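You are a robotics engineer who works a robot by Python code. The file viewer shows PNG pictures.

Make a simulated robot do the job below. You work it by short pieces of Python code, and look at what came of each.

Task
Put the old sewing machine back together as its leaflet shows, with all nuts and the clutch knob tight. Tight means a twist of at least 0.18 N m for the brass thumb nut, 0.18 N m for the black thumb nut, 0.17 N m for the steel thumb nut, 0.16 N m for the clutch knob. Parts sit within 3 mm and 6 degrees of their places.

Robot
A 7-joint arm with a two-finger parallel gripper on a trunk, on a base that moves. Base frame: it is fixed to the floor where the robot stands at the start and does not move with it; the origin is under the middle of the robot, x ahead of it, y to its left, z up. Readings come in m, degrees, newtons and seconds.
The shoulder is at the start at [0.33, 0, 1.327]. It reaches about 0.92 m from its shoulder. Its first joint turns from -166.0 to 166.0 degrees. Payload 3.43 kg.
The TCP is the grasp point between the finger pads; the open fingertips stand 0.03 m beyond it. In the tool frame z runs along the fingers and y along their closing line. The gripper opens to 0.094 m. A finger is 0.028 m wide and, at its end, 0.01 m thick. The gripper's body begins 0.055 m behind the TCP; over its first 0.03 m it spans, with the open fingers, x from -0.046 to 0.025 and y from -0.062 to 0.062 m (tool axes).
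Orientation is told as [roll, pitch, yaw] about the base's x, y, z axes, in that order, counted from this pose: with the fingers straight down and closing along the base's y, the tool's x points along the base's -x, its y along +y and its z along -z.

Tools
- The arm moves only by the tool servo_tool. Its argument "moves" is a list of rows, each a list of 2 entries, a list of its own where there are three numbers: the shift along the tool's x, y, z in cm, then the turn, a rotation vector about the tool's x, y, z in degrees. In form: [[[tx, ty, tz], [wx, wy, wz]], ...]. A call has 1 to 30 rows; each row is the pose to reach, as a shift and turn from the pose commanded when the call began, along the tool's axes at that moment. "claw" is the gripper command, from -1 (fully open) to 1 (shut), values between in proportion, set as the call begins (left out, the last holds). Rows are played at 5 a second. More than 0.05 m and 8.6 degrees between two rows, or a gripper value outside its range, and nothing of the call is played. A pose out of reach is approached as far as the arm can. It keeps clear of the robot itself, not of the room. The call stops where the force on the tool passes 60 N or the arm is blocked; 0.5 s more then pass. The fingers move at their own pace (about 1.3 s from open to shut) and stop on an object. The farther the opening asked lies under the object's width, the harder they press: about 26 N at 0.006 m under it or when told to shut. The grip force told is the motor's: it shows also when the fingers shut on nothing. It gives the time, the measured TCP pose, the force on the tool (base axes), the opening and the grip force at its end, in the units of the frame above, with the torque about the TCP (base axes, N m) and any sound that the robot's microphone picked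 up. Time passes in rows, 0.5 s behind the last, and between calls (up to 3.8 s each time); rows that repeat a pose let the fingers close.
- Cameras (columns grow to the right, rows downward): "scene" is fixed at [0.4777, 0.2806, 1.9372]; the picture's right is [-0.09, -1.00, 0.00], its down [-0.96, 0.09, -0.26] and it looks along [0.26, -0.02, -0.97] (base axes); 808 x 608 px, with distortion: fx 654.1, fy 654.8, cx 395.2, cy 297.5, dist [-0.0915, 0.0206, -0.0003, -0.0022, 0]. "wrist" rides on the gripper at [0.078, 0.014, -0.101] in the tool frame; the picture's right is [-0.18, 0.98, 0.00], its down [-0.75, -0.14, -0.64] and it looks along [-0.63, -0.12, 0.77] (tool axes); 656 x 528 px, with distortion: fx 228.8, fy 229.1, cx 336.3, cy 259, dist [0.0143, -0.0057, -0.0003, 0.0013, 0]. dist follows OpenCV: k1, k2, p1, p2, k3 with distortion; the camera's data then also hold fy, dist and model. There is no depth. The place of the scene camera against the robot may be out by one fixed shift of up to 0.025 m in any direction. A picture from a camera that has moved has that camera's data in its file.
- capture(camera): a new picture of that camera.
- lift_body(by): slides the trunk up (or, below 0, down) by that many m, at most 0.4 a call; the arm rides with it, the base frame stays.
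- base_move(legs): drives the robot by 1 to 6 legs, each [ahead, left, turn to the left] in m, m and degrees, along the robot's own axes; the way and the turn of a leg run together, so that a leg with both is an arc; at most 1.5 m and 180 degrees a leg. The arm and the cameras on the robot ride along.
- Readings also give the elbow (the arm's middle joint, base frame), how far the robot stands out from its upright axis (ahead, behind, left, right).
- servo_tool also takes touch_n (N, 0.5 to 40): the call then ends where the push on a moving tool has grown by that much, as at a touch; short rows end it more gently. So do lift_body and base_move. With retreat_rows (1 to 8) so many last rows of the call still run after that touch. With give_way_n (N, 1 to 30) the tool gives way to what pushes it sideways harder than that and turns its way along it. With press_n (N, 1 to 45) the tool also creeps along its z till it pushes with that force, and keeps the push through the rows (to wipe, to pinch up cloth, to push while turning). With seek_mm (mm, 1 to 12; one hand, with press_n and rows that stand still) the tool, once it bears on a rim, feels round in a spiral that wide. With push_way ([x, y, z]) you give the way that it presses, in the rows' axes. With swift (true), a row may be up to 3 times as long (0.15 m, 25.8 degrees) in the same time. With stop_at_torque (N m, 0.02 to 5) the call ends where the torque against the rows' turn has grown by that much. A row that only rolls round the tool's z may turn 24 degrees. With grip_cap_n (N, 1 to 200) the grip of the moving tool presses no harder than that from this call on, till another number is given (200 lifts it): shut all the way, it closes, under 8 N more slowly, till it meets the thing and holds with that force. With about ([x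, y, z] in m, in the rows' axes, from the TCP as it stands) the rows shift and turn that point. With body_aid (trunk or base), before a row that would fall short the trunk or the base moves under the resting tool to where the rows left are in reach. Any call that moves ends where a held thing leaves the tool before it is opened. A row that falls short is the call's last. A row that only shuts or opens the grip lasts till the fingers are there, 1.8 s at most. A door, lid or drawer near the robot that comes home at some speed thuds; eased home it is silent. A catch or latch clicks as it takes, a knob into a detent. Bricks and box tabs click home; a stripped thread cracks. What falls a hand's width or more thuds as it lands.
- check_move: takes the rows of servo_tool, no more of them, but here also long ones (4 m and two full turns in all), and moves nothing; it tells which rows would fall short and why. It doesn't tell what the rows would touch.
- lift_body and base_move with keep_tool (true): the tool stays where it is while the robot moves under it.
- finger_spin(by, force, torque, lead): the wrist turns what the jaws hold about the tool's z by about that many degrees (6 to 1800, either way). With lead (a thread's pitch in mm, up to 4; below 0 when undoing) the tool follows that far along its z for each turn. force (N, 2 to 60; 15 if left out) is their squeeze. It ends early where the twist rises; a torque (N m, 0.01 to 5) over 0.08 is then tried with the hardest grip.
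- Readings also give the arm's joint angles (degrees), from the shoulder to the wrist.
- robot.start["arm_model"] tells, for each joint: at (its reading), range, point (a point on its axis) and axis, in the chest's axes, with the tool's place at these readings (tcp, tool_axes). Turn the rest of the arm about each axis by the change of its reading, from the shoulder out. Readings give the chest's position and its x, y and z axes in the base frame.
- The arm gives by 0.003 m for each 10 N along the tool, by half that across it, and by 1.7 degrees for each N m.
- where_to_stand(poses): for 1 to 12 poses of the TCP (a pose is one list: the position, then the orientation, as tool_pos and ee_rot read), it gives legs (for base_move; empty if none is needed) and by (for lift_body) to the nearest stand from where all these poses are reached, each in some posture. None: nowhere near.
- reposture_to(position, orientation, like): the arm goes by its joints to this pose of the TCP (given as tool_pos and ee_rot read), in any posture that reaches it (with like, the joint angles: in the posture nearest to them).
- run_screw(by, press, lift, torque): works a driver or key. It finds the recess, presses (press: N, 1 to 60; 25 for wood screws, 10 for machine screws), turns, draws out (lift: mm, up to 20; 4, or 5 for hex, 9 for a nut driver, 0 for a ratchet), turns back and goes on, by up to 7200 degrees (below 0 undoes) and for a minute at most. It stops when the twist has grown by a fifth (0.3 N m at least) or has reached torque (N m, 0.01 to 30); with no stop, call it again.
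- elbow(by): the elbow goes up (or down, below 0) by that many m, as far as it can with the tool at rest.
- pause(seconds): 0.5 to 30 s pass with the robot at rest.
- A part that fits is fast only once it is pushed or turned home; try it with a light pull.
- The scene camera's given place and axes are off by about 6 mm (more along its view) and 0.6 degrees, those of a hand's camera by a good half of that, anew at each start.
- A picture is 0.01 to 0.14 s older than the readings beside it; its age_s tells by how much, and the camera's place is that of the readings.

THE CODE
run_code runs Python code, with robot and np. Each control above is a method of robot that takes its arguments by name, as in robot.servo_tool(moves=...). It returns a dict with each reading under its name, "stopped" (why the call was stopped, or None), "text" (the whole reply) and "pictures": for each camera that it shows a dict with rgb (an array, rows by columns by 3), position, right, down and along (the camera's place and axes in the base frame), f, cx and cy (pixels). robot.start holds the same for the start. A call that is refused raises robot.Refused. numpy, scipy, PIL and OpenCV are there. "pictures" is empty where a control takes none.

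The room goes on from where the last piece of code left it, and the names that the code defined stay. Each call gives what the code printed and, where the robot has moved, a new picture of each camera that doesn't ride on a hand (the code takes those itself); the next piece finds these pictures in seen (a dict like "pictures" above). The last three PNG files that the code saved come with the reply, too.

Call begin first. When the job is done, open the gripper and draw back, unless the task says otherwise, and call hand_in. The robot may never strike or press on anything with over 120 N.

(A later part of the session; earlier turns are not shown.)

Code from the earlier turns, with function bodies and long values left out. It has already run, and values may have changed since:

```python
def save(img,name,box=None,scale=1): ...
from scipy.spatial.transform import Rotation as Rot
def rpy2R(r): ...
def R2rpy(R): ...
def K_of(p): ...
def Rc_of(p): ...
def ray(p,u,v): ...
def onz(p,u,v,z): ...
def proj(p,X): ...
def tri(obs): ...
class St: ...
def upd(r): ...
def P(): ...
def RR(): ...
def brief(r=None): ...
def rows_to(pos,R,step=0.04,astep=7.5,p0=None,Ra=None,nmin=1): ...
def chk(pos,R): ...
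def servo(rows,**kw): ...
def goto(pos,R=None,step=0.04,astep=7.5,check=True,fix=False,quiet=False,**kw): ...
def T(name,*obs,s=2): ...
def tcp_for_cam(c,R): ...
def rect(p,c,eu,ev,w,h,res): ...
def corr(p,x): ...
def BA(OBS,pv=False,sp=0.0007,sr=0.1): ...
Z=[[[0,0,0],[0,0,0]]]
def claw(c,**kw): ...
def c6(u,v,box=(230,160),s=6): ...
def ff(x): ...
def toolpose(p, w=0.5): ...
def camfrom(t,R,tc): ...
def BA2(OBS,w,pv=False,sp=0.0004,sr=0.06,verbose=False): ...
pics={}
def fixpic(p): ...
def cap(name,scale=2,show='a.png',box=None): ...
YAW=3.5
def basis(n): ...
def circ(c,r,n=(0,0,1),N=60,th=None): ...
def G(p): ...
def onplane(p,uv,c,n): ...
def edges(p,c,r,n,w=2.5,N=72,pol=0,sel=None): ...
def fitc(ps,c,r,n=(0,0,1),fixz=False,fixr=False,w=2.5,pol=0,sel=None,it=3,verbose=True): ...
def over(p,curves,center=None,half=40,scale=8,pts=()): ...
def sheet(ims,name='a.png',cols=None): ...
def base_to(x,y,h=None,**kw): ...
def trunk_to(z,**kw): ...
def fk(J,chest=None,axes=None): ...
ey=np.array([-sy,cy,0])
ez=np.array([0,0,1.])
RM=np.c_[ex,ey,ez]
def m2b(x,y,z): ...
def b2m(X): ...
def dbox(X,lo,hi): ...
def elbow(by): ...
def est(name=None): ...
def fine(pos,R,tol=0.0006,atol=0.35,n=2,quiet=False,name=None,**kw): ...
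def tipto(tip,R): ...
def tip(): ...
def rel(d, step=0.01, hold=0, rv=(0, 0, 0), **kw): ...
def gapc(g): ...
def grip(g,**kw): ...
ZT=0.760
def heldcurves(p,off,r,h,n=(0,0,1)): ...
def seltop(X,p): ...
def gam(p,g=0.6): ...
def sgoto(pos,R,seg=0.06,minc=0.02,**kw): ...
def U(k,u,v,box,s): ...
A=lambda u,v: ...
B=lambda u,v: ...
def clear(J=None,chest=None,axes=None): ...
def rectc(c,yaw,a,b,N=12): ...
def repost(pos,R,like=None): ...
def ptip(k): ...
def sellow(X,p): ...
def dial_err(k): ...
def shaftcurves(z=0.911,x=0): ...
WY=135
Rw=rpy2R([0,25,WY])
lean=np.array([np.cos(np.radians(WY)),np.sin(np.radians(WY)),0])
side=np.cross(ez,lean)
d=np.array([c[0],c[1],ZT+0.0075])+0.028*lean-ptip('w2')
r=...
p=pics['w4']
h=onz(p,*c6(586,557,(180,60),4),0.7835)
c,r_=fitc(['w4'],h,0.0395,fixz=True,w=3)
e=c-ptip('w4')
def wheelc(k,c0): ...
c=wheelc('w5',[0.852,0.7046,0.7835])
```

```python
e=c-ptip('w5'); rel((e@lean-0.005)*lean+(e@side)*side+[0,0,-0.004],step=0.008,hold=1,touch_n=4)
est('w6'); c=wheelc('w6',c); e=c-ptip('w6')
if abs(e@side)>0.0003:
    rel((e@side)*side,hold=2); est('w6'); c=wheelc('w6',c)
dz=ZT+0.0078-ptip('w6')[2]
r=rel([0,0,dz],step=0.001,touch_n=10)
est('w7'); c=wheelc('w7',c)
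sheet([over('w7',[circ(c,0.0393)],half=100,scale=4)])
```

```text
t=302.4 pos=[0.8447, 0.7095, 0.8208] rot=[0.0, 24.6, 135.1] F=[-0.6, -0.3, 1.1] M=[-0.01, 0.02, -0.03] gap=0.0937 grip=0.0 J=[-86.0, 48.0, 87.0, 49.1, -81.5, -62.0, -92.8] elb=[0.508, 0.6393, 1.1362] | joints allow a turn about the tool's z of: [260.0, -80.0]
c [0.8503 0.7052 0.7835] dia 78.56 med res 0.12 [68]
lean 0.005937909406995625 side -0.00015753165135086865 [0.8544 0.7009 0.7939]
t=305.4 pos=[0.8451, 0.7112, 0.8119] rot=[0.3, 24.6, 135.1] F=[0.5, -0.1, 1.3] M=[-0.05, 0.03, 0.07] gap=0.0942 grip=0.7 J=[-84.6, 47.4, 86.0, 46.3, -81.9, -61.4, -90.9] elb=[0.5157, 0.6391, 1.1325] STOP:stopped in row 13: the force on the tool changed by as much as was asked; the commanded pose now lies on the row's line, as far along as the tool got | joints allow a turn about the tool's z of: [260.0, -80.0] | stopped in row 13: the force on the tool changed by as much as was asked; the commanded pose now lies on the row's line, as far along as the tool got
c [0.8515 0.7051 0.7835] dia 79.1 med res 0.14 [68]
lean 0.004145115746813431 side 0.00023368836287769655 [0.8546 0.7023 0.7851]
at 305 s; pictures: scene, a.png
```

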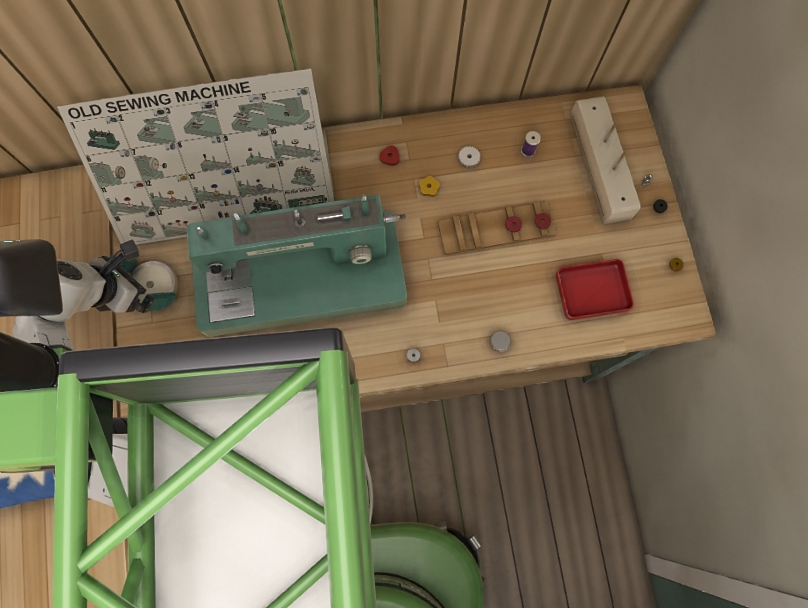

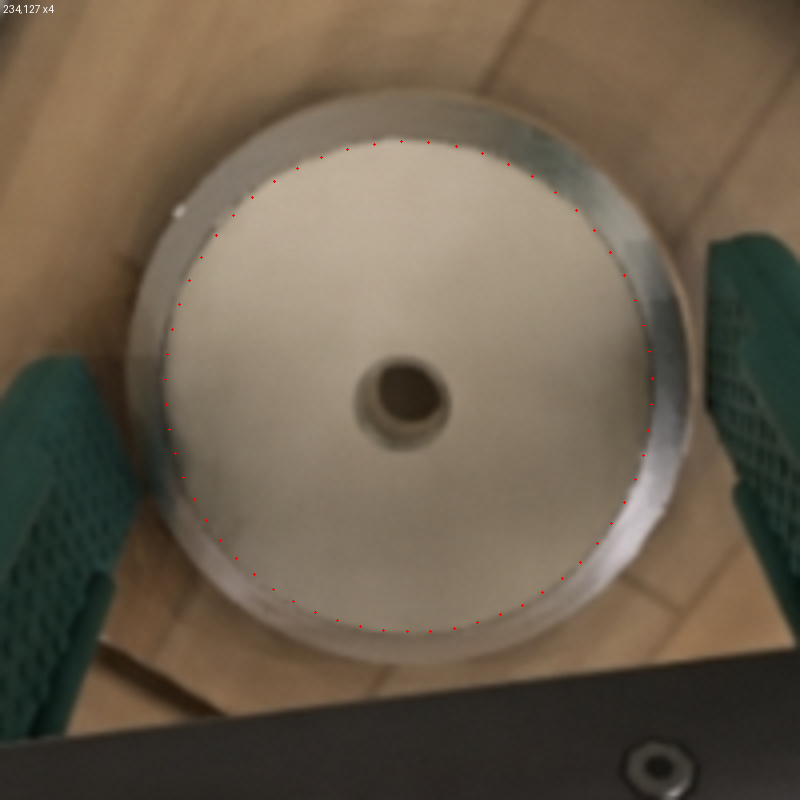

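```python
def wprobe(yaw,c,tn=5):
    global lean,side,Rw,WY
    if tip()[2]<0.792: rel([0,0,0.796-tip()[2]],step=0.004)
    WY=yaw; Rw=rpy2R([0,25,WY]); lean=np.array([np.cos(np.radians(WY)),np.sin(np.radians(WY)),0]); side=np.cross(ez,lean)
    goto(tipto(np.array([c[0],c[1],0.795])-0.005*lean,Rw),Rw,quiet=True,touch_n=5)
    for i in range(3):
        est('wp'); c=wheelc('wp',c); e=c-ptip('wp')
        if abs(e@side)<0.0003 and abs(e@lean-0.005)<0.0015: break
        dd=RR().T@((e@side)*side+(e@lean-0.005)*lean); servo([[list(dd*100),[0,0,0]]]*2)
    dz=ZT+0.0078-ptip('wp')[2]
    r=rel([0,0,dz],step=0.001,touch_n=tn)
    est('wq'); c=wheelc('wq',c); return c,r
c,r=wprobe(150,c)
if r['stopped']: c,r=wprobe(142.5,c)
```

```text
t=306.4 pos=[0.8435, 0.7088, 0.8231] rot=[-0.2, 24.7, 135.1] F=[-0.3, 0.4, 0.2] M=[-0.01, 0.0, 0.0] gap=0.0937 grip=0.1 J=[-86.1, 47.9, 86.5, 49.5, -80.9, -62.4, -93.0] elb=[0.5068, 0.64, 1.1378] | joints allow a turn about the tool's z of: [260.0, -80.0]
c [0.8523 0.7044 0.7835] dia 78.67 med res 0.13 [68]
lean 0.004910448531991341 side 0.003094922970590246 [0.8581 0.7046 0.7947]
c [0.8526 0.7037 0.7835] dia 79.0 med res 0.15 [67]
lean 0.005413838530175311 side -7.680537267763519e-05 [0.8572 0.7009 0.7951]
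t=310.7 pos=[0.844, 0.7084, 0.8149] rot=[0.3, 25.1, 150.0] F=[-1.5, 0.9, 0.6] M=[-0.01, -0.02, -0.01] gap=0.0938 grip=1.3 J=[-90.5, 44.8, 86.7, 54.8, -75.0, -57.2, -109.3] elb=[0.4851, 0.6311, 1.1199] STOP:stopped in row 11: the force on the tool changed by as much as was asked; the commanded pose now lies on the row's line, as far along as the tool got | joints allow a turn about the tool's z of: [280.0, -60.0] | stopped in row 11: the force on the tool changed by as much as was asked; the commanded pose now lies on the row's line, as far along as the tool got
c [0.852  0.7045 0.7835] dia 78.92 med res 0.14 [67]
lean 0.0046533339067863465 side 0.0005167128036167587 [0.8562 0.7026 0.7877]
t=311.5 pos=[0.8453, 0.7069, 0.8227] rot=[0.3, 25.1, 150.0] F=[-0.5, 0.0, 0.5] M=[-0.02, 0.01, -0.02] gap=0.0938 grip=0.1 J=[-91.3, 45.2, 87.0, 56.8, -74.4, -58.0, -110.8] elb=[0.4812, 0.6313, 1.1228] | joints allow a turn about the tool's z of: [280.0, -60.0]
c [0.8523 0.7041 0.7835] dia 79.07 med res 0.11 [67]
lean 0.0035673184082788143 side 0.0011848342691492266 [0.8559 0.7029 0.7945]
c [0.8524 0.7044 0.7835] dia 78.76 med res 0.13 [68]
lean 0.004381852132489515 side 0.00025345433681773686 [0.856  0.7019 0.794 ]
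t=315.6 pos=[0.8451, 0.7091, 0.8172] rot=[-0.4, 24.7, 142.6] F=[-0.7, -0.8, 2.5] M=[0.02, -0.08, 0.07] gap=0.0936 grip=0.0 J=[-88.5, 45.5, 85.4, 52.4, -76.7, -59.8, -101.0] elb=[0.4952, 0.6325, 1.1246] STOP:stopped in row 9: the force on the tool changed by as much as was asked; the commanded pose now lies on the row's line, as far along as the tool got | joints allow a turn about the tool's z of: [270.0, -70.0] | stopped in row 9: the force on the tool changed by as much as was asked; the commanded pose now lies on the row's line, as far along as the tool got
c [0.8516 0.7043 0.7835] dia 79.2 med res 0.12 [66]
lean 0.005019797421926212 side 0.00020915336764490845 [0.8557 0.7014 0.7905]
at 316 s; pictures: scene
```

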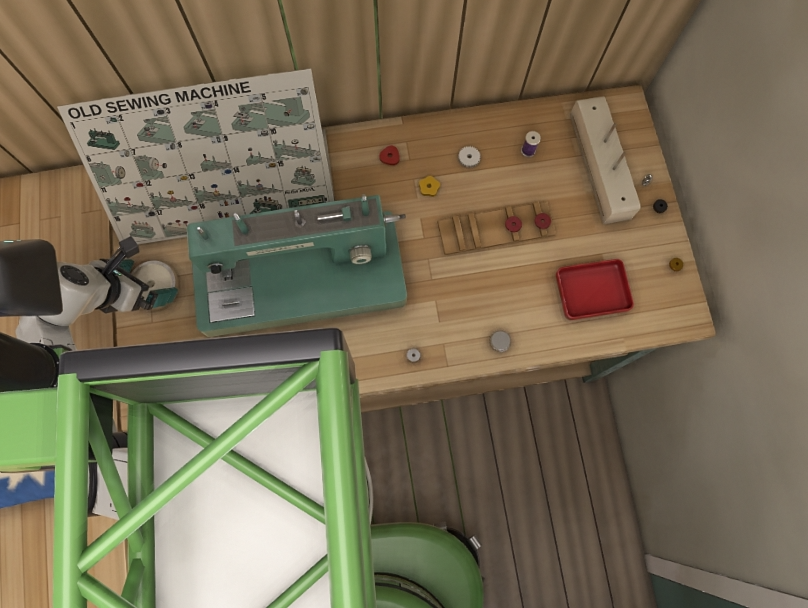

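```python
c,r=wprobe(127.5,c)
if r['stopped']: c,r=wprobe(120,c)
save(pics['wq']['rgb'],'a.png',(200,100,470,330),4)
```

```text
t=316.2 pos=[0.8449, 0.7088, 0.8228] rot=[-0.4, 24.7, 142.6] F=[1.2, 0.6, 0.5] M=[-0.01, 0.0, -0.02] gap=0.0937 grip=0.0 J=[-89.0, 45.9, 85.4, 53.6, -76.4, -60.4, -101.9] elb=[0.4949, 0.6363, 1.1246] | joints allow a turn about the tool's z of: [270.0, -70.0]
c [0.8527 0.7041 0.7835] dia 79.11 med res 0.18 [67]
lean 0.006813346195107671 side 0.0006909866154539381 [0.8574 0.6991 0.7958]
c [0.8519 0.7034 0.7835] dia 78.75 med res 0.14 [69]
lean 0.004350356101749787 side 0.0002778608635040347 [0.8548 0.7001 0.7947]
t=320.7 pos=[0.845, 0.7106, 0.813] rot=[-0.1, 25.1, 127.4] F=[0.1, 1.1, -0.1] M=[0.06, -0.06, 0.01] gap=0.0939 grip=0.6 J=[-81.7, 47.3, 81.7, 42.5, -81.2, -65.6, -81.7] elb=[0.5283, 0.636, 1.1341] STOP:stopped in row 12: the force on the tool changed by as much as was asked; the commanded pose now lies on the row's line, as far along as the tool got | joints allow a turn about the tool's z of: [250.0, -90.0] | stopped in row 12: the force on the tool changed by as much as was asked; the commanded pose now lies on the row's line, as far along as the tool got
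c [0.8516 0.7035 0.7835] dia 78.64 med res 0.14 [69]
lean 0.0032907114730679043 side 0.0004044565043505953 [0.854  0.7011 0.7868]
t=321.5 pos=[0.8465, 0.7093, 0.8232] rot=[0.1, 24.9, 127.5] F=[-0.2, -0.6, 0.0] M=[0.03, -0.02, -0.01] gap=0.0936 grip=0.1 J=[-82.8, 47.6, 82.1, 45.0, -80.5, -66.6, -83.5] elb=[0.5242, 0.6376, 1.1361] | joints allow a turn about the tool's z of: [250.0, -90.0]
c [0.8515 0.7042 0.7835] dia 79.03 med res 0.18 [72]
lean 0.0041617704576326926 side 0.0006829549366145653 [0.8541 0.701  0.7963]
c [0.852  0.7037 0.7835] dia 79.58 med res 0.18 [71]
lean 0.005051064643146076 side 0.00016043882149269486 [0.8547 0.6994 0.7968]
t=324.9 pos=[0.8475, 0.7111, 0.8165] rot=[-0.5, 25.4, 119.9] F=[0.3, -0.2, 0.3] M=[0.02, 0.02, -0.01] gap=0.0936 grip=0.1 J=[-78.7, 48.2, 80.1, 38.7, -82.3, -68.4, -73.4] elb=[0.5411, 0.6351, 1.1392] STOP:stopped in row 9: the force on the tool changed by as much as was asked; the commanded pose now lies on the row's line, as far along as the tool got | joints allow a turn about the tool's z of: [240.0, -100.0] | stopped in row 9: the force on the tool changed by as much as was asked; the commanded pose now lies on the row's line, as far along as the tool got
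c [0.8523 0.7036 0.7835] dia 79.2 med res 0.16 [70]
lean 0.004637144060219908 side 0.00048281408900328497 [0.8551 0.6998 0.7895]
at 325 s; pictures: scene, a.png
```

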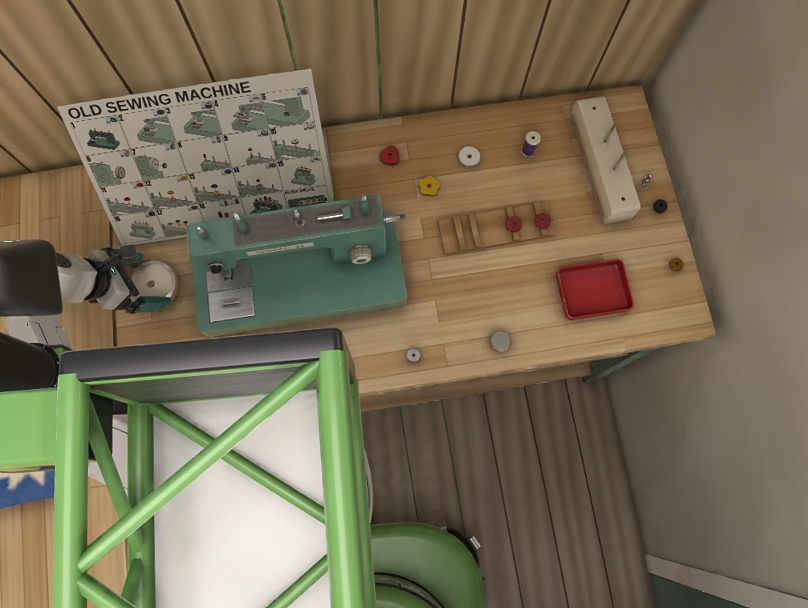

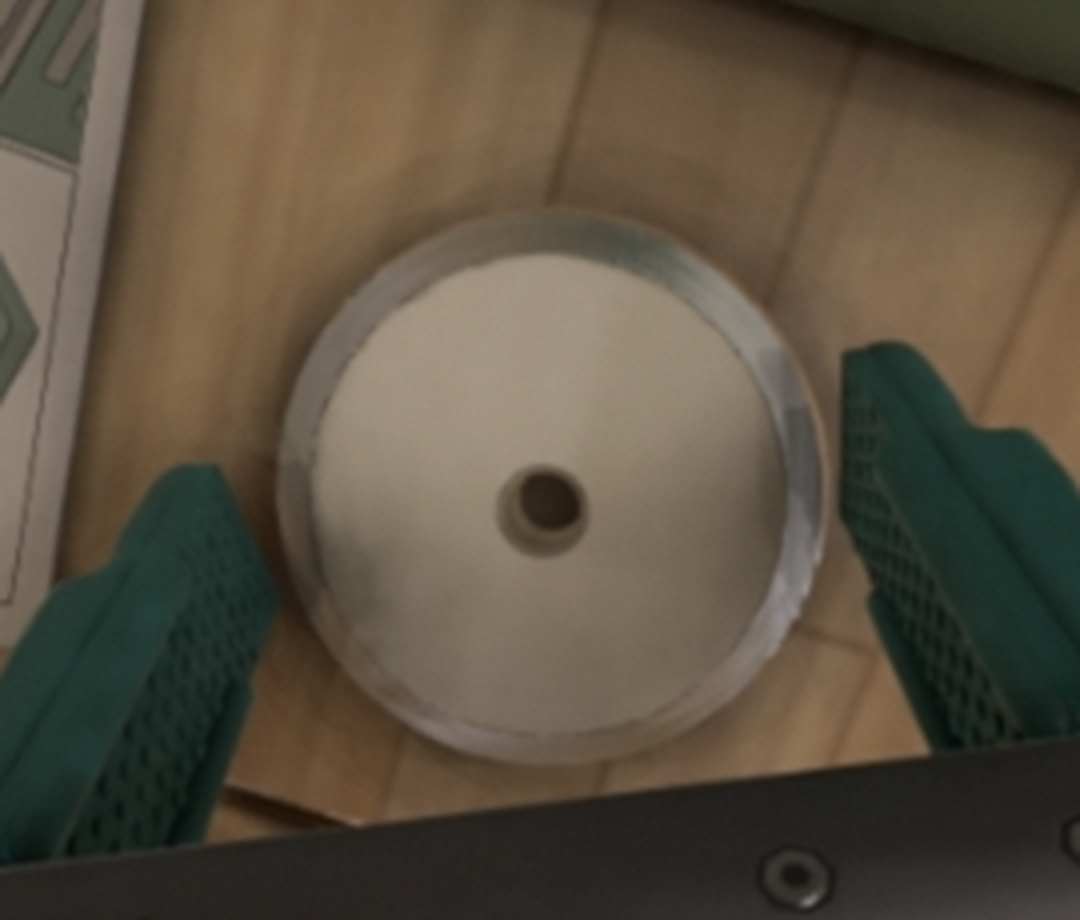

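```python
rel([0,0,0.010],step=0.004)
WY=142.3; Rw=rpy2R([0,25,WY]); lean=np.array([np.cos(np.radians(WY)),np.sin(np.radians(WY)),0]); side=np.cross(ez,lean)
rho=3.5
Rr=Rot.from_rotvec(-np.radians(rho)*lean).as_matrix()@Rw
print('side finger dz',(Rr@np.array([0,0.047,0])), side)
fine(tipto(np.array([c[0],c[1],0.798])-0.004*lean+0.002*side,Rr),Rr,n=1,touch_n=5)
est('wp'); c=wheelc('wp',c); e=c-ptip('wp')
r=rel((e@lean-0.004)*lean+(e@side+0.002)*side+[0,0,0.7882-ptip('wp')[2]],step=0.001,touch_n=4,hold=1)
est('wp'); c=wheelc('wp',c)
save(pics['wp']['rgb'],'a.png',(200,100,470,330),4)
```

```text
t=325.8 pos=[0.8445, 0.7108, 0.8269] rot=[-0.5, 25.4, 119.9] F=[0.2, -1.1, -0.2] M=[-0.02, 0.0, 0.0] gap=0.0936 grip=0.2 J=[-80.4, 48.5, 80.7, 41.8, -81.4, -69.4, -75.4] elb=[0.5351, 0.6387, 1.1428] | joints allow a turn about the tool's z of: [240.0, -90.0]
side finger dz [-0.0287 -0.0371 -0.0029] [-0.6115 -0.7912  0.    ]
fine: err mm [ 0.14  1.17 -0.95] deg [-0.17  0.28 -0.08] J [-91.8, 43.9, 84.6, 57.5, -72.0, -59.8, -102.0] F [0.7, 0.6, -0.5] {'mach': 0.103, 'leaf': 0.126, 'back': 0.289, 'right': 0.665, 'table': 0.132}
c [0.8516 0.7048 0.7835] dia 78.71 med res 0.17 [70]
lean 0.00461153165736661 side -0.0016684897623913174 [0.8543 0.7007 0.797 ]
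t=329.8 pos=[0.8417, 0.7066, 0.8149] rot=[-3.6, 24.8, 140.6] F=[-0.6, -0.7, 0.3] M=[-0.02, 0.01, 0.02] gap=0.0936 grip=0.0 J=[-91.1, 43.2, 84.0, 55.6, -72.3, -59.0, -100.3] elb=[0.4839, 0.624, 1.115] | joints allow a turn about the tool's z of: [270.0, -70.0]
c [0.852  0.704  0.7835] dia 79.06 med res 0.17 [69]
lean 0.003182224251902122 side -0.001602068067255993 [0.8536 0.7007 0.7886]
at 330 s; pictures: scene, a.png
```

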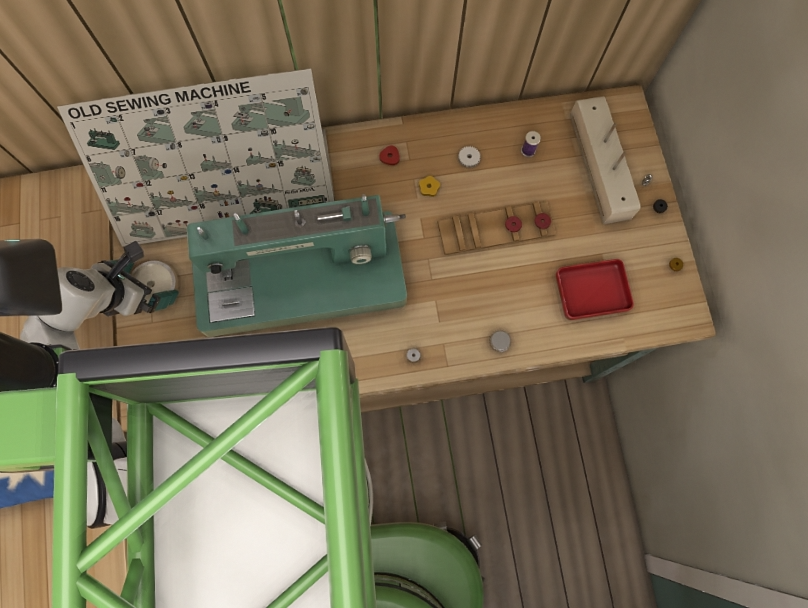

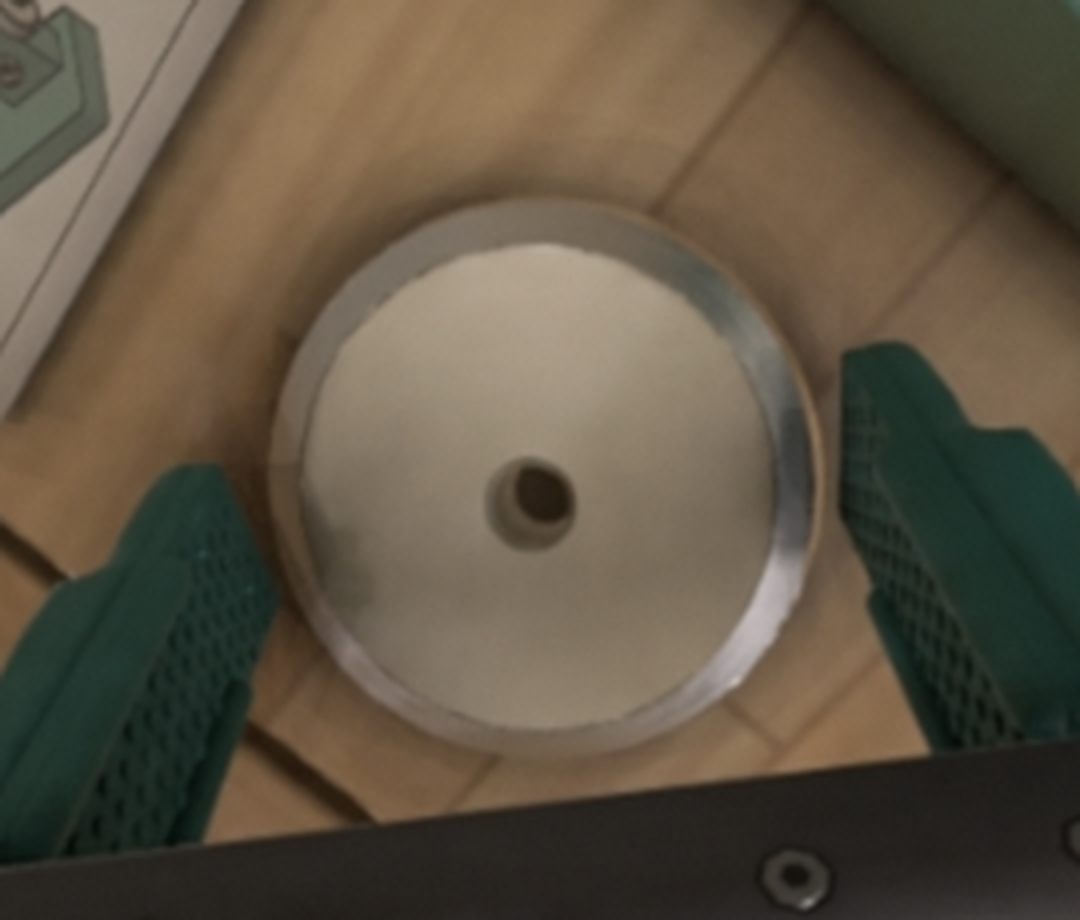

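```python
r=rel(-0.0032*side,step=0.0008,hold=1,touch_n=8)
est('wp'); c=wheelc('wp',c)
ab=[-0.008,0.04685,0.03]
rv=RR().T@(lean*rho)
rows=[[list(RR().T@(-side*0.0003*i/10)*100),list(rv*i/10)] for i in range(1,11)]
r=servo(rows,about=ab,touch_n=6); brief(r)
est('wp'); c=wheelc('wp',c)
save(pics['wp']['rgb'],'a.png',(200,100,470,330),4)
```

```text
t=331.0 pos=[0.8447, 0.7106, 0.8156] rot=[-3.5, 24.7, 140.8] F=[-0.9, -1.1, 0.3] M=[-0.07, 0.08, -0.06] gap=0.0935 grip=0.7 J=[-90.2, 43.5, 83.4, 54.6, -72.7, -59.1, -99.9] elb=[0.4884, 0.6248, 1.1182] | joints allow a turn about the tool's z of: [270.0, -70.0]
c [0.8528 0.7056 0.7835] dia 79.16 med res 0.17 [68]
lean 0.004146493211368076 side 0.00028738936666642556 [0.8562 0.7033 0.7892]
t=333.4 pos=[0.8451, 0.7112, 0.8146] rot=[0.0, 25.0, 142.0] F=[-0.6, -1.3, 0.3] M=[-0.02, 0.03, 0.04] gap=0.0935 grip=0.1 J=[-87.0, 44.3, 81.5, 49.9, -75.3, -61.4, -98.3] elb=[0.5025, 0.6273, 1.1217] | joints allow a turn about the tool's z of: [270.0, -70.0]
c [0.8527 0.7054 0.7835] dia 79.15 med res 0.18 [72]
lean 0.0034785583136273538 side 0.0006199079284517375 [0.8558 0.7037 0.7872]
at 333 s; pictures: scene, a.png
```

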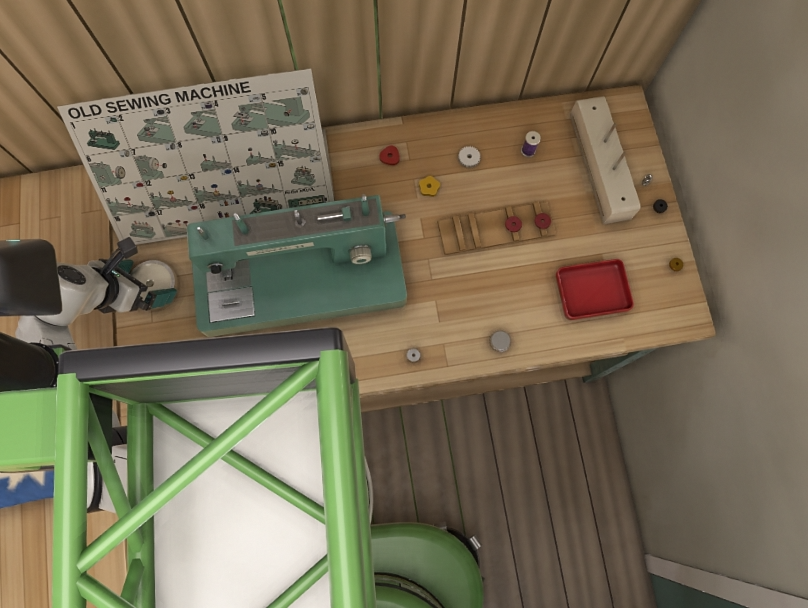

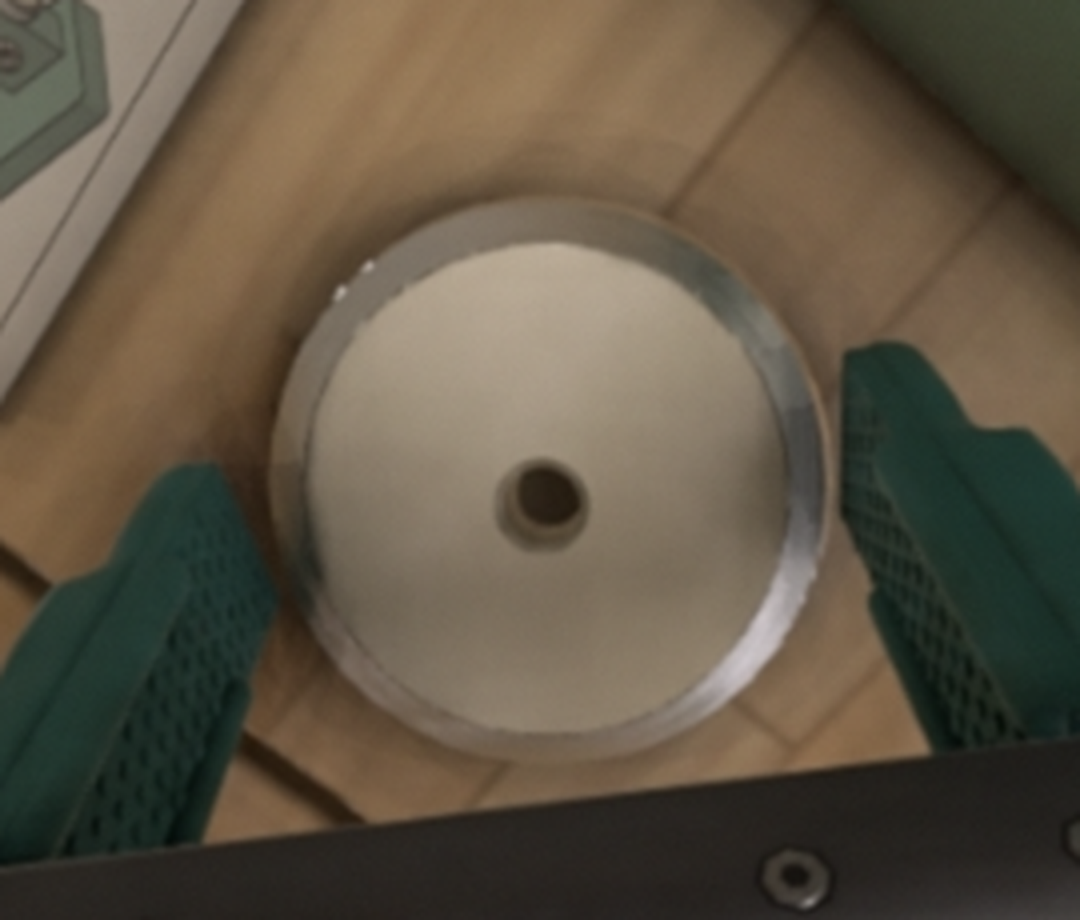

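```python
r=rel([0,0,ZT+0.008-ptip('wp')[2]],step=0.001,touch_n=10)
est('wp'); c=wheelc('wp',c)
```

```text
t=337.8 pos=[0.8446, 0.7114, 0.7944] rot=[0.0, 25.0, 141.9] F=[-0.4, -0.4, 0.5] M=[-0.01, 0.01, -0.05] gap=0.0936 grip=1.2 J=[-84.6, 43.1, 79.8, 45.1, -76.1, -59.5, -94.8] elb=[0.5126, 0.6212, 1.1173] | joints allow a turn about the tool's z of: [260.0, -80.0]
c [0.8526 0.7057 0.7835] dia 79.28 med res 0.15 [70]
lean 0.0035921091095892604 side 0.00015585318966323592 [0.8555 0.7036 0.7675]
at 338 s; pictures: scene
```

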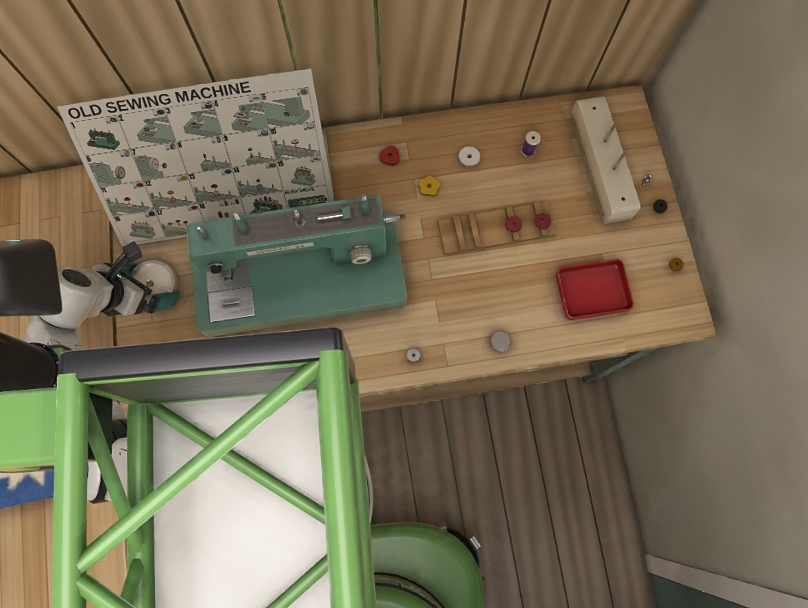

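```python
r=servo(Z*3,claw=1); brief(r)
est('w8'); c=wheelc('w8',c); p=pics['w8']
held={'c':p['R'].T@(c-p['tcp']),'n':p['R'].T@ez}; print(held)
rel([0,0,0.03],step=0.003,hold=3)
est('w9'); p=pics['w9']; c9,r9=fitc(['w9'],p['tcp']+p['R']@held['c'],0.0395,n=p['R']@held['n'],w=3,fixz=True); print(p['R'].T@(c9-p['tcp']))
sheet([over(k,[circ(pics[k]['tcp']+pics[k]['R']@held['c'],0.0395)],half=100,scale=4) for k in ('w8','w9')])
```

```text
t=339.0 pos=[0.8447, 0.7114, 0.794] rot=[0.0, 25.0, 141.9] F=[0.9, -0.9, 0.8] M=[0.14, 0.1, -0.03] gap=0.0936 grip=25.1 J=[-84.5, 43.1, 79.7, 44.9, -76.2, -59.6, -94.6] elb=[0.5144, 0.623, 1.119] | mean force: [-0.44, -0.23, 0.97] | joints allow a turn about the tool's z of: [260.0, -80.0]
c [0.8527 0.7057 0.7835] dia 79.22 med res 0.15 [72]
lean 0.003569251245650377 side 0.00016942451017118622 [0.8556 0.7037 0.7672]
{'c': array([0.0037, 0.0002, 0.0137]), 'n': array([ 0.4235,  0.001 , -0.9059])}
t=341.7 pos=[0.8446, 0.711, 0.8249] rot=[0.3, 24.9, 142.2] F=[-0.8, -0.6, -4.5] M=[0.0, 0.03, 0.01] gap=0.0936 grip=25.3 J=[-88.2, 44.3, 81.0, 52.6, -73.7, -63.0, -100.0] elb=[0.4963, 0.6295, 1.1198] | mean force: [0.22, 0.01, -4.21] | joints allow a turn about the tool's z of: [270.0, -70.0]
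c [0.8527 0.7061 0.8135] dia 79.29 med res 0.15 [70]
[0.0036 0.0002 0.0137]
at 342 s; pictures: scene, a.png
```

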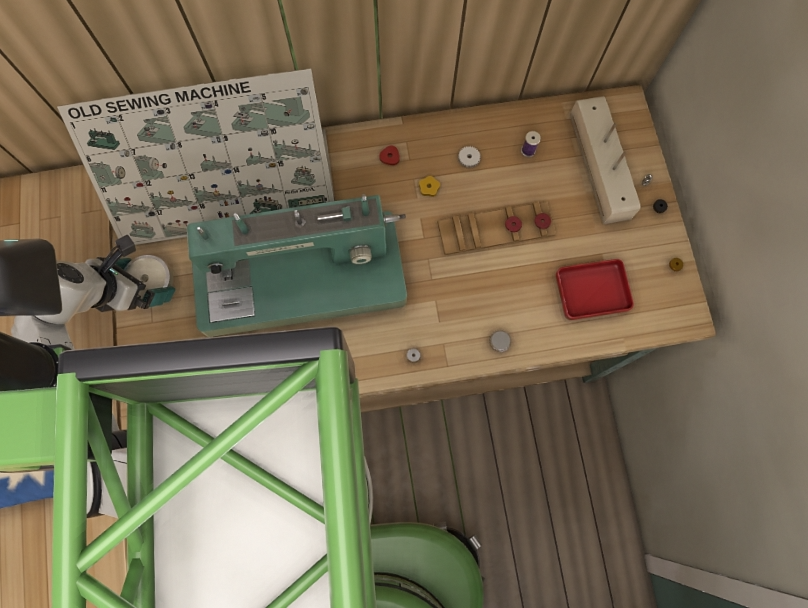

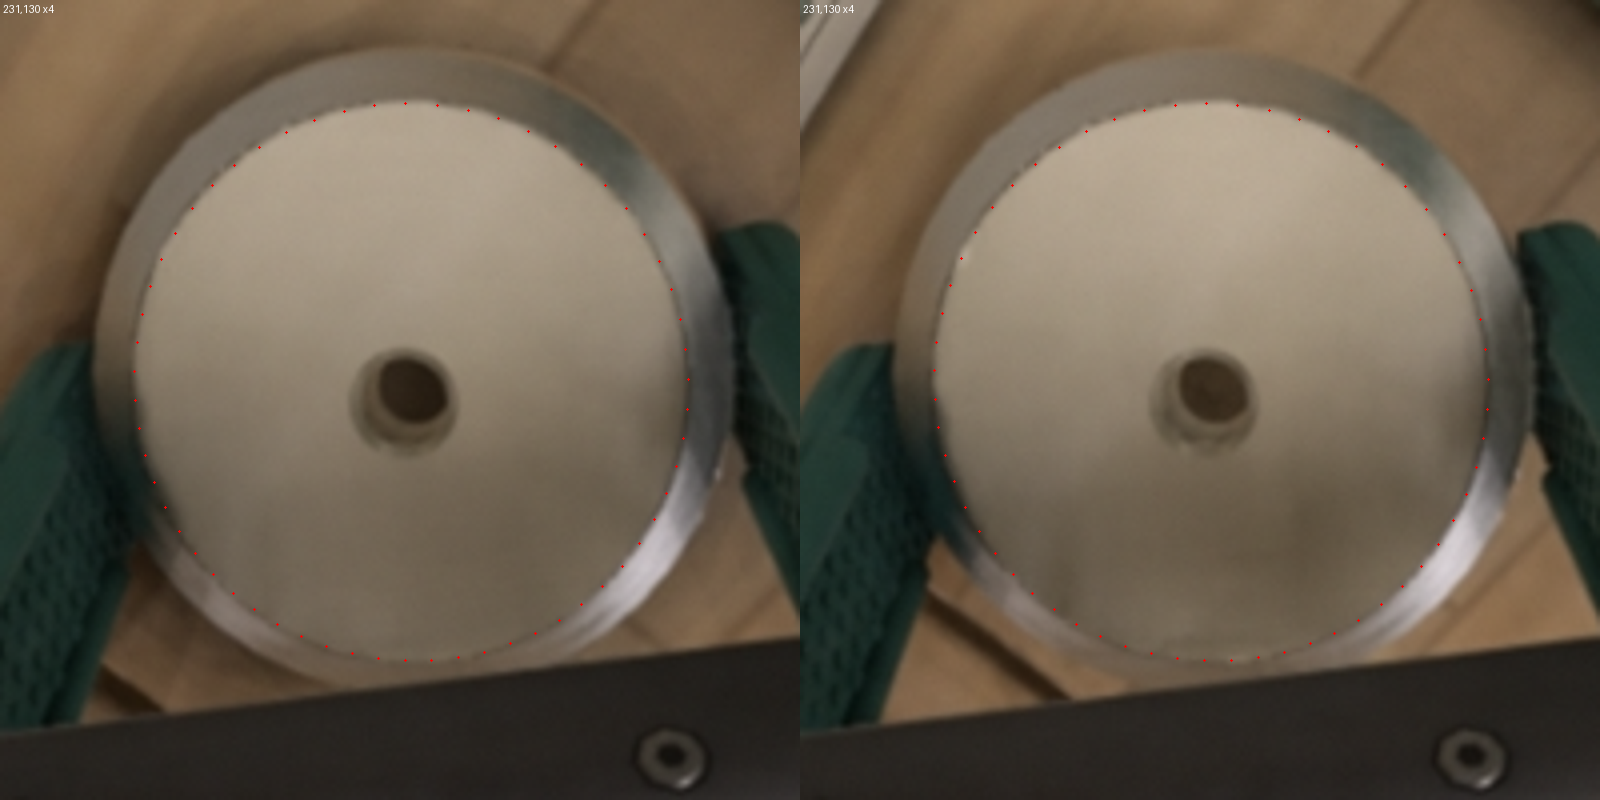

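```python
held['c']=np.array([0.0037,0.0001,0.0137]); held['n']=np.array([np.sin(np.radians(25)),0,-np.cos(np.radians(25))])
def hchk(k,r=0.0395,w=3):
    est(k); p=pics[k]; c9,r9=fitc([k],p['tcp']+p['R']@held['c'],r,n=p['R']@held['n'],w=w,fixz=True); print('held',p['R'].T@(c9-p['tcp']))
sgoto([0.80,0.71,0.98],Rw,step=0.025)
sgoto([0.74,0.66,1.10],[0,0,70],step=0.025,astep=6,seg=0.1)
sgoto([0.78,0.42,1.13],[0,0,45],step=0.025,astep=6,seg=0.1)
hchk('w10')
base_to(0.14,0.0)
sgoto([0.88,0.11,1.05],[0,0,YAW+60],seg=0.1,step=0.025,astep=6)
sgoto([0.885,0.12,0.98],[0,-25,YAW+90],seg=0.05,step=0.025,astep=6)
elbow(0.08); hchk('w11')
```

```text
t=344.9 pos=[0.7992, 0.7104, 0.9804] rot=[-0.2, 25.3, 142.0] F=[0.8, 0.1, -4.5] M=[0.05, 0.01, -0.01] gap=0.0936 grip=24.8 J=[-104.3, 52.8, 84.6, 83.8, -74.7, -78.2, -117.4] elb=[0.4164, 0.6667, 1.1599] | joints allow a turn about the tool's z of: [290.0, -60.0]
{'mach': 0.17, 'leaf': 0.177, 'back': 0.328, 'right': 0.665, 'table': 0.287}
t=349.7 pos=[0.7413, 0.6608, 1.0996] rot=[-0.2, 0.1, 69.8] F=[-0.9, -0.2, -4.6] M=[-0.04, 0.02, 0.0] gap=0.0936 grip=25.3 J=[-101.4, 75.4, 90.3, 108.5, -76.2, -94.2, -76.5] elb=[0.4179, 0.7297, 1.2888] | joints allow a turn about the tool's z of: [250.0, -100.0]
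{'mach': 0.208, 'leaf': 0.258, 'back': 0.335, 'right': 0.664, 'table': 0.42}
t=353.4 pos=[0.7823, 0.4183, 1.1307] rot=[0.1, 0.2, 45.1] F=[-0.2, 1.0, -4.4] M=[0.0, 0.03, -0.01] gap=0.0936 grip=25.3 J=[-70.7, 75.2, 88.5, 124.0, -78.7, -99.5, -97.4] elb=[0.6055, 0.6932, 1.2898] | joints allow a turn about the tool's z of: [100.0, -80.0]
{'mach': 0.205, 'leaf': 0.261, 'back': 0.269, 'right': 0.665, 'table': 0.451}
c [0.7803 0.4163 1.118 ] dia 79.3 med res 0.11 [63]
held [ 0.0033 -0.0002  0.0135]
t=355.9 pos=[0.8044, 0.0492, 1.1316] rot=[0.0, 0.3, 45.2] F=[0.8, -1.3, -4.1] M=[0.03, -0.03, 0.01] gap=0.0936 grip=25.4 J=[-70.7, 75.2, 88.5, 124.0, -78.8, -99.5, -97.3] elb=[0.6259, 0.3234, 1.291]
[0.1396, -0.0025, 0.2] [0.4733, -0.0029, 1.3823] [0.763, 0.45, 0.406, 0.329]
t=358.0 pos=[0.8789, 0.11, 1.0508] rot=[-0.2, -0.1, 63.6] F=[-0.2, -0.7, -3.2] M=[0.02, 0.0, 0.05] gap=0.0936 grip=25.8 J=[-71.2, 69.6, 92.3, 104.4, -69.5, -92.8, -96.4] elb=[0.6178, 0.3148, 1.2509] | joints allow a turn about the tool's z of: [160.0, -90.0]
{'mach': 0.184, 'leaf': 0.251, 'back': 0.204, 'right': 0.294, 'table': 0.37}
t=360.4 pos=[0.8856, 0.1215, 0.9805] rot=[0.0, -25.2, 93.6] F=[-0.2, -0.9, -3.7] M=[-0.04, 0.0, -0.03] gap=0.0936 grip=25.6 J=[-60.8, 66.5, 99.8, 100.3, -47.4, -103.4, -134.7] elb=[0.6688, 0.2739, 1.2286] | joints allow a turn about the tool's z of: [130.0, -50.0]
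{'mach': 0.143, 'leaf': 0.239, 'back': 0.193, 'right': 0.294, 'table': 0.287}
t=361.5 pos=[0.8856, 0.1215, 0.9806] rot=[0.0, -25.1, 93.6] F=[0.0, 0.7, -5.0] M=[-0.06, -0.04, -0.03] gap=0.0936 grip=25.7 J=[-54.5, 81.2, 113.2, 98.7, -61.9, -89.1, -144.9] elb=[0.7098, 0.2708, 1.3087]
{'mach': 0.178, 'leaf': 0.255, 'back': 0.185, 'right': 0.293, 'table': 0.288}
c [0.8853 0.1238 0.9667] dia 79.31 med res 0.15 [70]
held [0.0035 0.0003 0.0136]
at 362 s; pictures: scene
```

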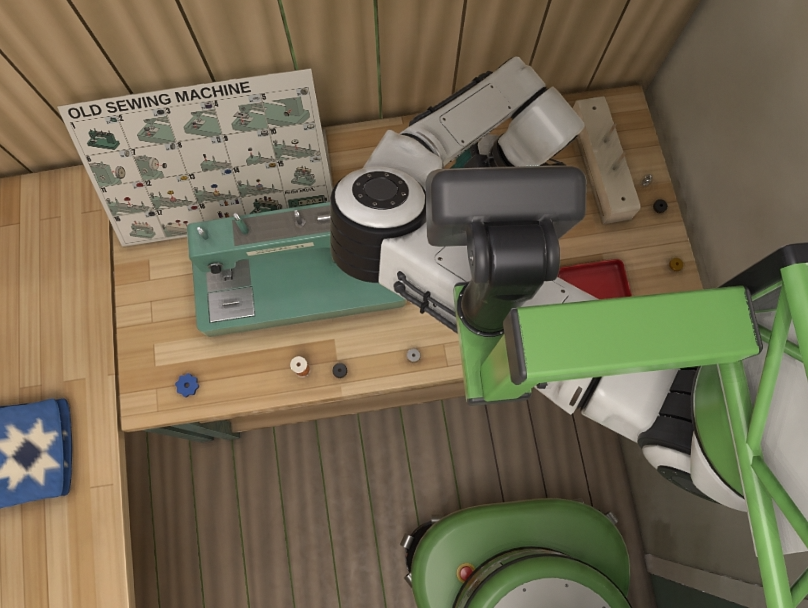

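```python
Rs=rpy2R([0,-65,YAW+90]); mouth=held['c']-0.0235*held['n']; print(Rs@held['n'],ey)
SH=lambda y: m2b(0.0002,y,0.911)
sgoto([0.887,0.13,0.95],[0,-45,YAW+90],seg=0.02,astep=5); elbow(0.05)
sgoto(SH(-0.215)-Rs@mouth,Rs,seg=0.015,astep=5)
fine(SH(-0.188)-Rs@mouth,Rs,n=1,touch_n=4,name='w12')
p=pics['w12']; print(b2m(p['tcp']+p['R']@mouth),p['R']@held['n'])
def wcurves(p): 
    p=G(p); n=p['R']@held['n']; return [circ(p['tcp']+p['R']@mouth,0.0065,n,N=24),circ(SH(-0.173),0.004,ey,N=16)]
sheet([over(gam(p,0.8),wcurves(p),half=25,scale=14),over(gam(p,0.8),[circ(p['tcp']+p['R']@held['c'],0.0395,p['R']@held['n'])],half=175,scale=2)])
```

```text
[ 0.061  -0.9981 -0.    ] [-0.061   0.9981  0.    ]
t=363.2 pos=[0.8862, 0.1314, 0.9496] rot=[0.2, -44.9, 93.6] F=[0.1, 0.3, -4.6] M=[-0.07, 0.01, 0.01] gap=0.0936 grip=25.4 J=[-43.0, 78.1, 120.6, 90.2, -53.8, -99.5, -152.0] elb=[0.7574, 0.2178, 1.2857] | joints allow a turn about the tool's z of: [330.0, -30.0]
{'mach': 0.161, 'leaf': 0.241, 'back': 0.178, 'right': 0.271, 'table': 0.232}
t=364.2 pos=[0.8864, 0.131, 0.9491] rot=[0.2, -44.8, 93.6] F=[-0.2, -0.7, -5.2] M=[-0.06, 0.0, -0.04] gap=0.0936 grip=25.3 J=[-34.8, 87.5, 133.2, 89.2, -66.9, -87.5, -158.6] elb=[0.7926, 0.1829, 1.3384]
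{'mach': 0.159, 'leaf': 0.268, 'back': 0.177, 'right': 0.273, 'table': 0.23}
t=366.6 pos=[0.89, 0.1488, 0.9195] rot=[-1.0, -64.5, 94.3] F=[0.0, 0.1, -4.2] M=[-0.07, 0.02, 0.01] gap=0.0936 grip=25.2 J=[-27.5, 76.9, 135.6, 75.1, -57.1, -101.9, -158.6] elb=[0.8027, 0.1363, 1.2742] | joints allow a turn about the tool's z of: [330.0, -20.0]
{'mach': 0.139, 'leaf': 0.252, 'back': 0.173, 'right': 0.25, 'table': 0.163}
fine: err mm [-0.23  0.1   0.85] deg [0.01 0.03 0.37] J [-31.7, 76.4, 134.4, 75.8, -53.3, -102.6, -156.2] F [0.4, 0.3, -4.3] {'mach': 0.114, 'leaf': 0.235, 'back': 0.173, 'right': 0.276, 'table': 0.162}
[-0.0002 -0.1879  0.9119] [ 0.0676 -0.9977 -0.0003]
at 369 s; pictures: scene, a.png
```

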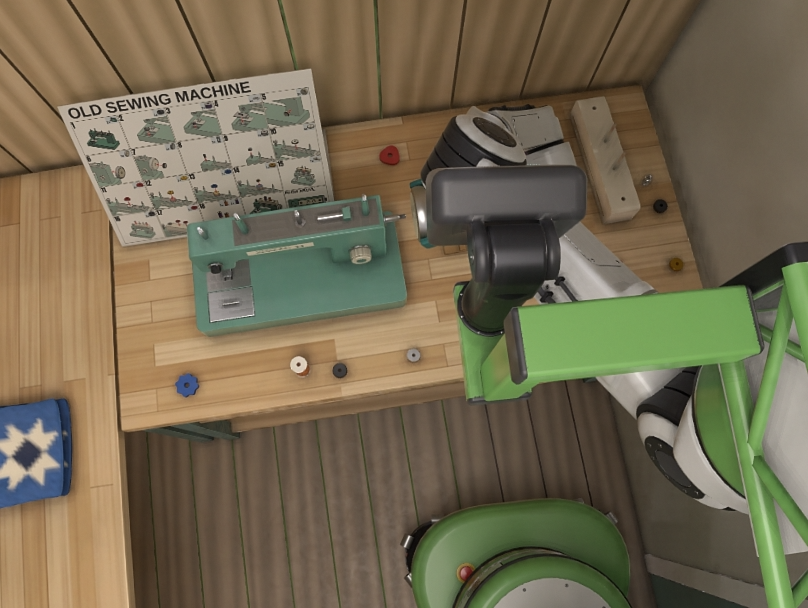

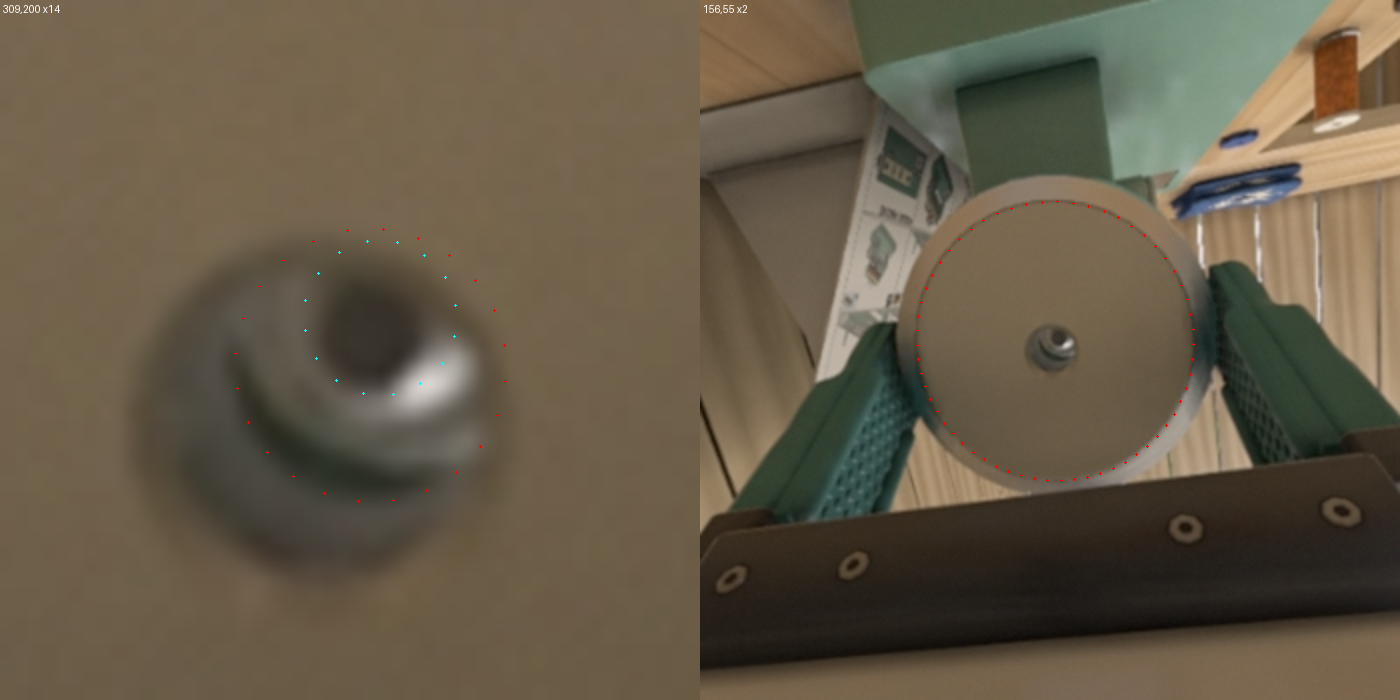

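```python
r=rel(RM@[0.0007,0.020,-0.0003],step=0.003,touch_n=5,hold=1)
est('w13'); p=pics['w13']; print(b2m(p['tcp']+p['R']@mouth))
if not r['stopped']:
    r=rel(ey*0.033,step=0.0012,touch_n=6)
est('w14'); p=pics['w14']; print(b2m(p['tcp']+p['R']@mouth))
sheet([over(gam(k,0.8),wcurves(k),half=25,scale=12) for k in ('w13','w14')])
```

```text
t=370.6 pos=[0.8871, 0.1966, 0.9191] rot=[0.1, -65.0, 93.7] F=[-0.5, -0.1, -4.8] M=[-0.07, 0.02, 0.04] gap=0.0936 grip=25.9 J=[-34.8, 76.3, 133.8, 76.4, -50.5, -102.3, -154.5] elb=[0.7777, 0.1762, 1.2662] | joints allow a turn about the tool's z of: [330.0, -30.0]
[-0.0003 -0.1671  0.9106]
t=374.3 pos=[0.8868, 0.2128, 0.9205] rot=[0.0, -65.1, 93.8] F=[0.8, -0.2, -2.0] M=[-0.05, 0.0, 0.02] gap=0.0936 grip=25.5 J=[-36.8, 76.3, 133.7, 76.4, -48.8, -101.7, -153.2] elb=[0.775, 0.1862, 1.2675] STOP:stopped in row 16: the force on the tool changed by as much as was asked; the commanded pose now lies on the row's line, as far along as the tool got | joints allow a turn about the tool's z of: [330.0, -30.0] | stopped in row 16: the force on the tool changed by as much as was asked; the commanded pose now lies on the row's line, as far along as the tool got
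[ 0.0011 -0.1509  0.9112]
at 374 s; pictures: scene, a.png
```

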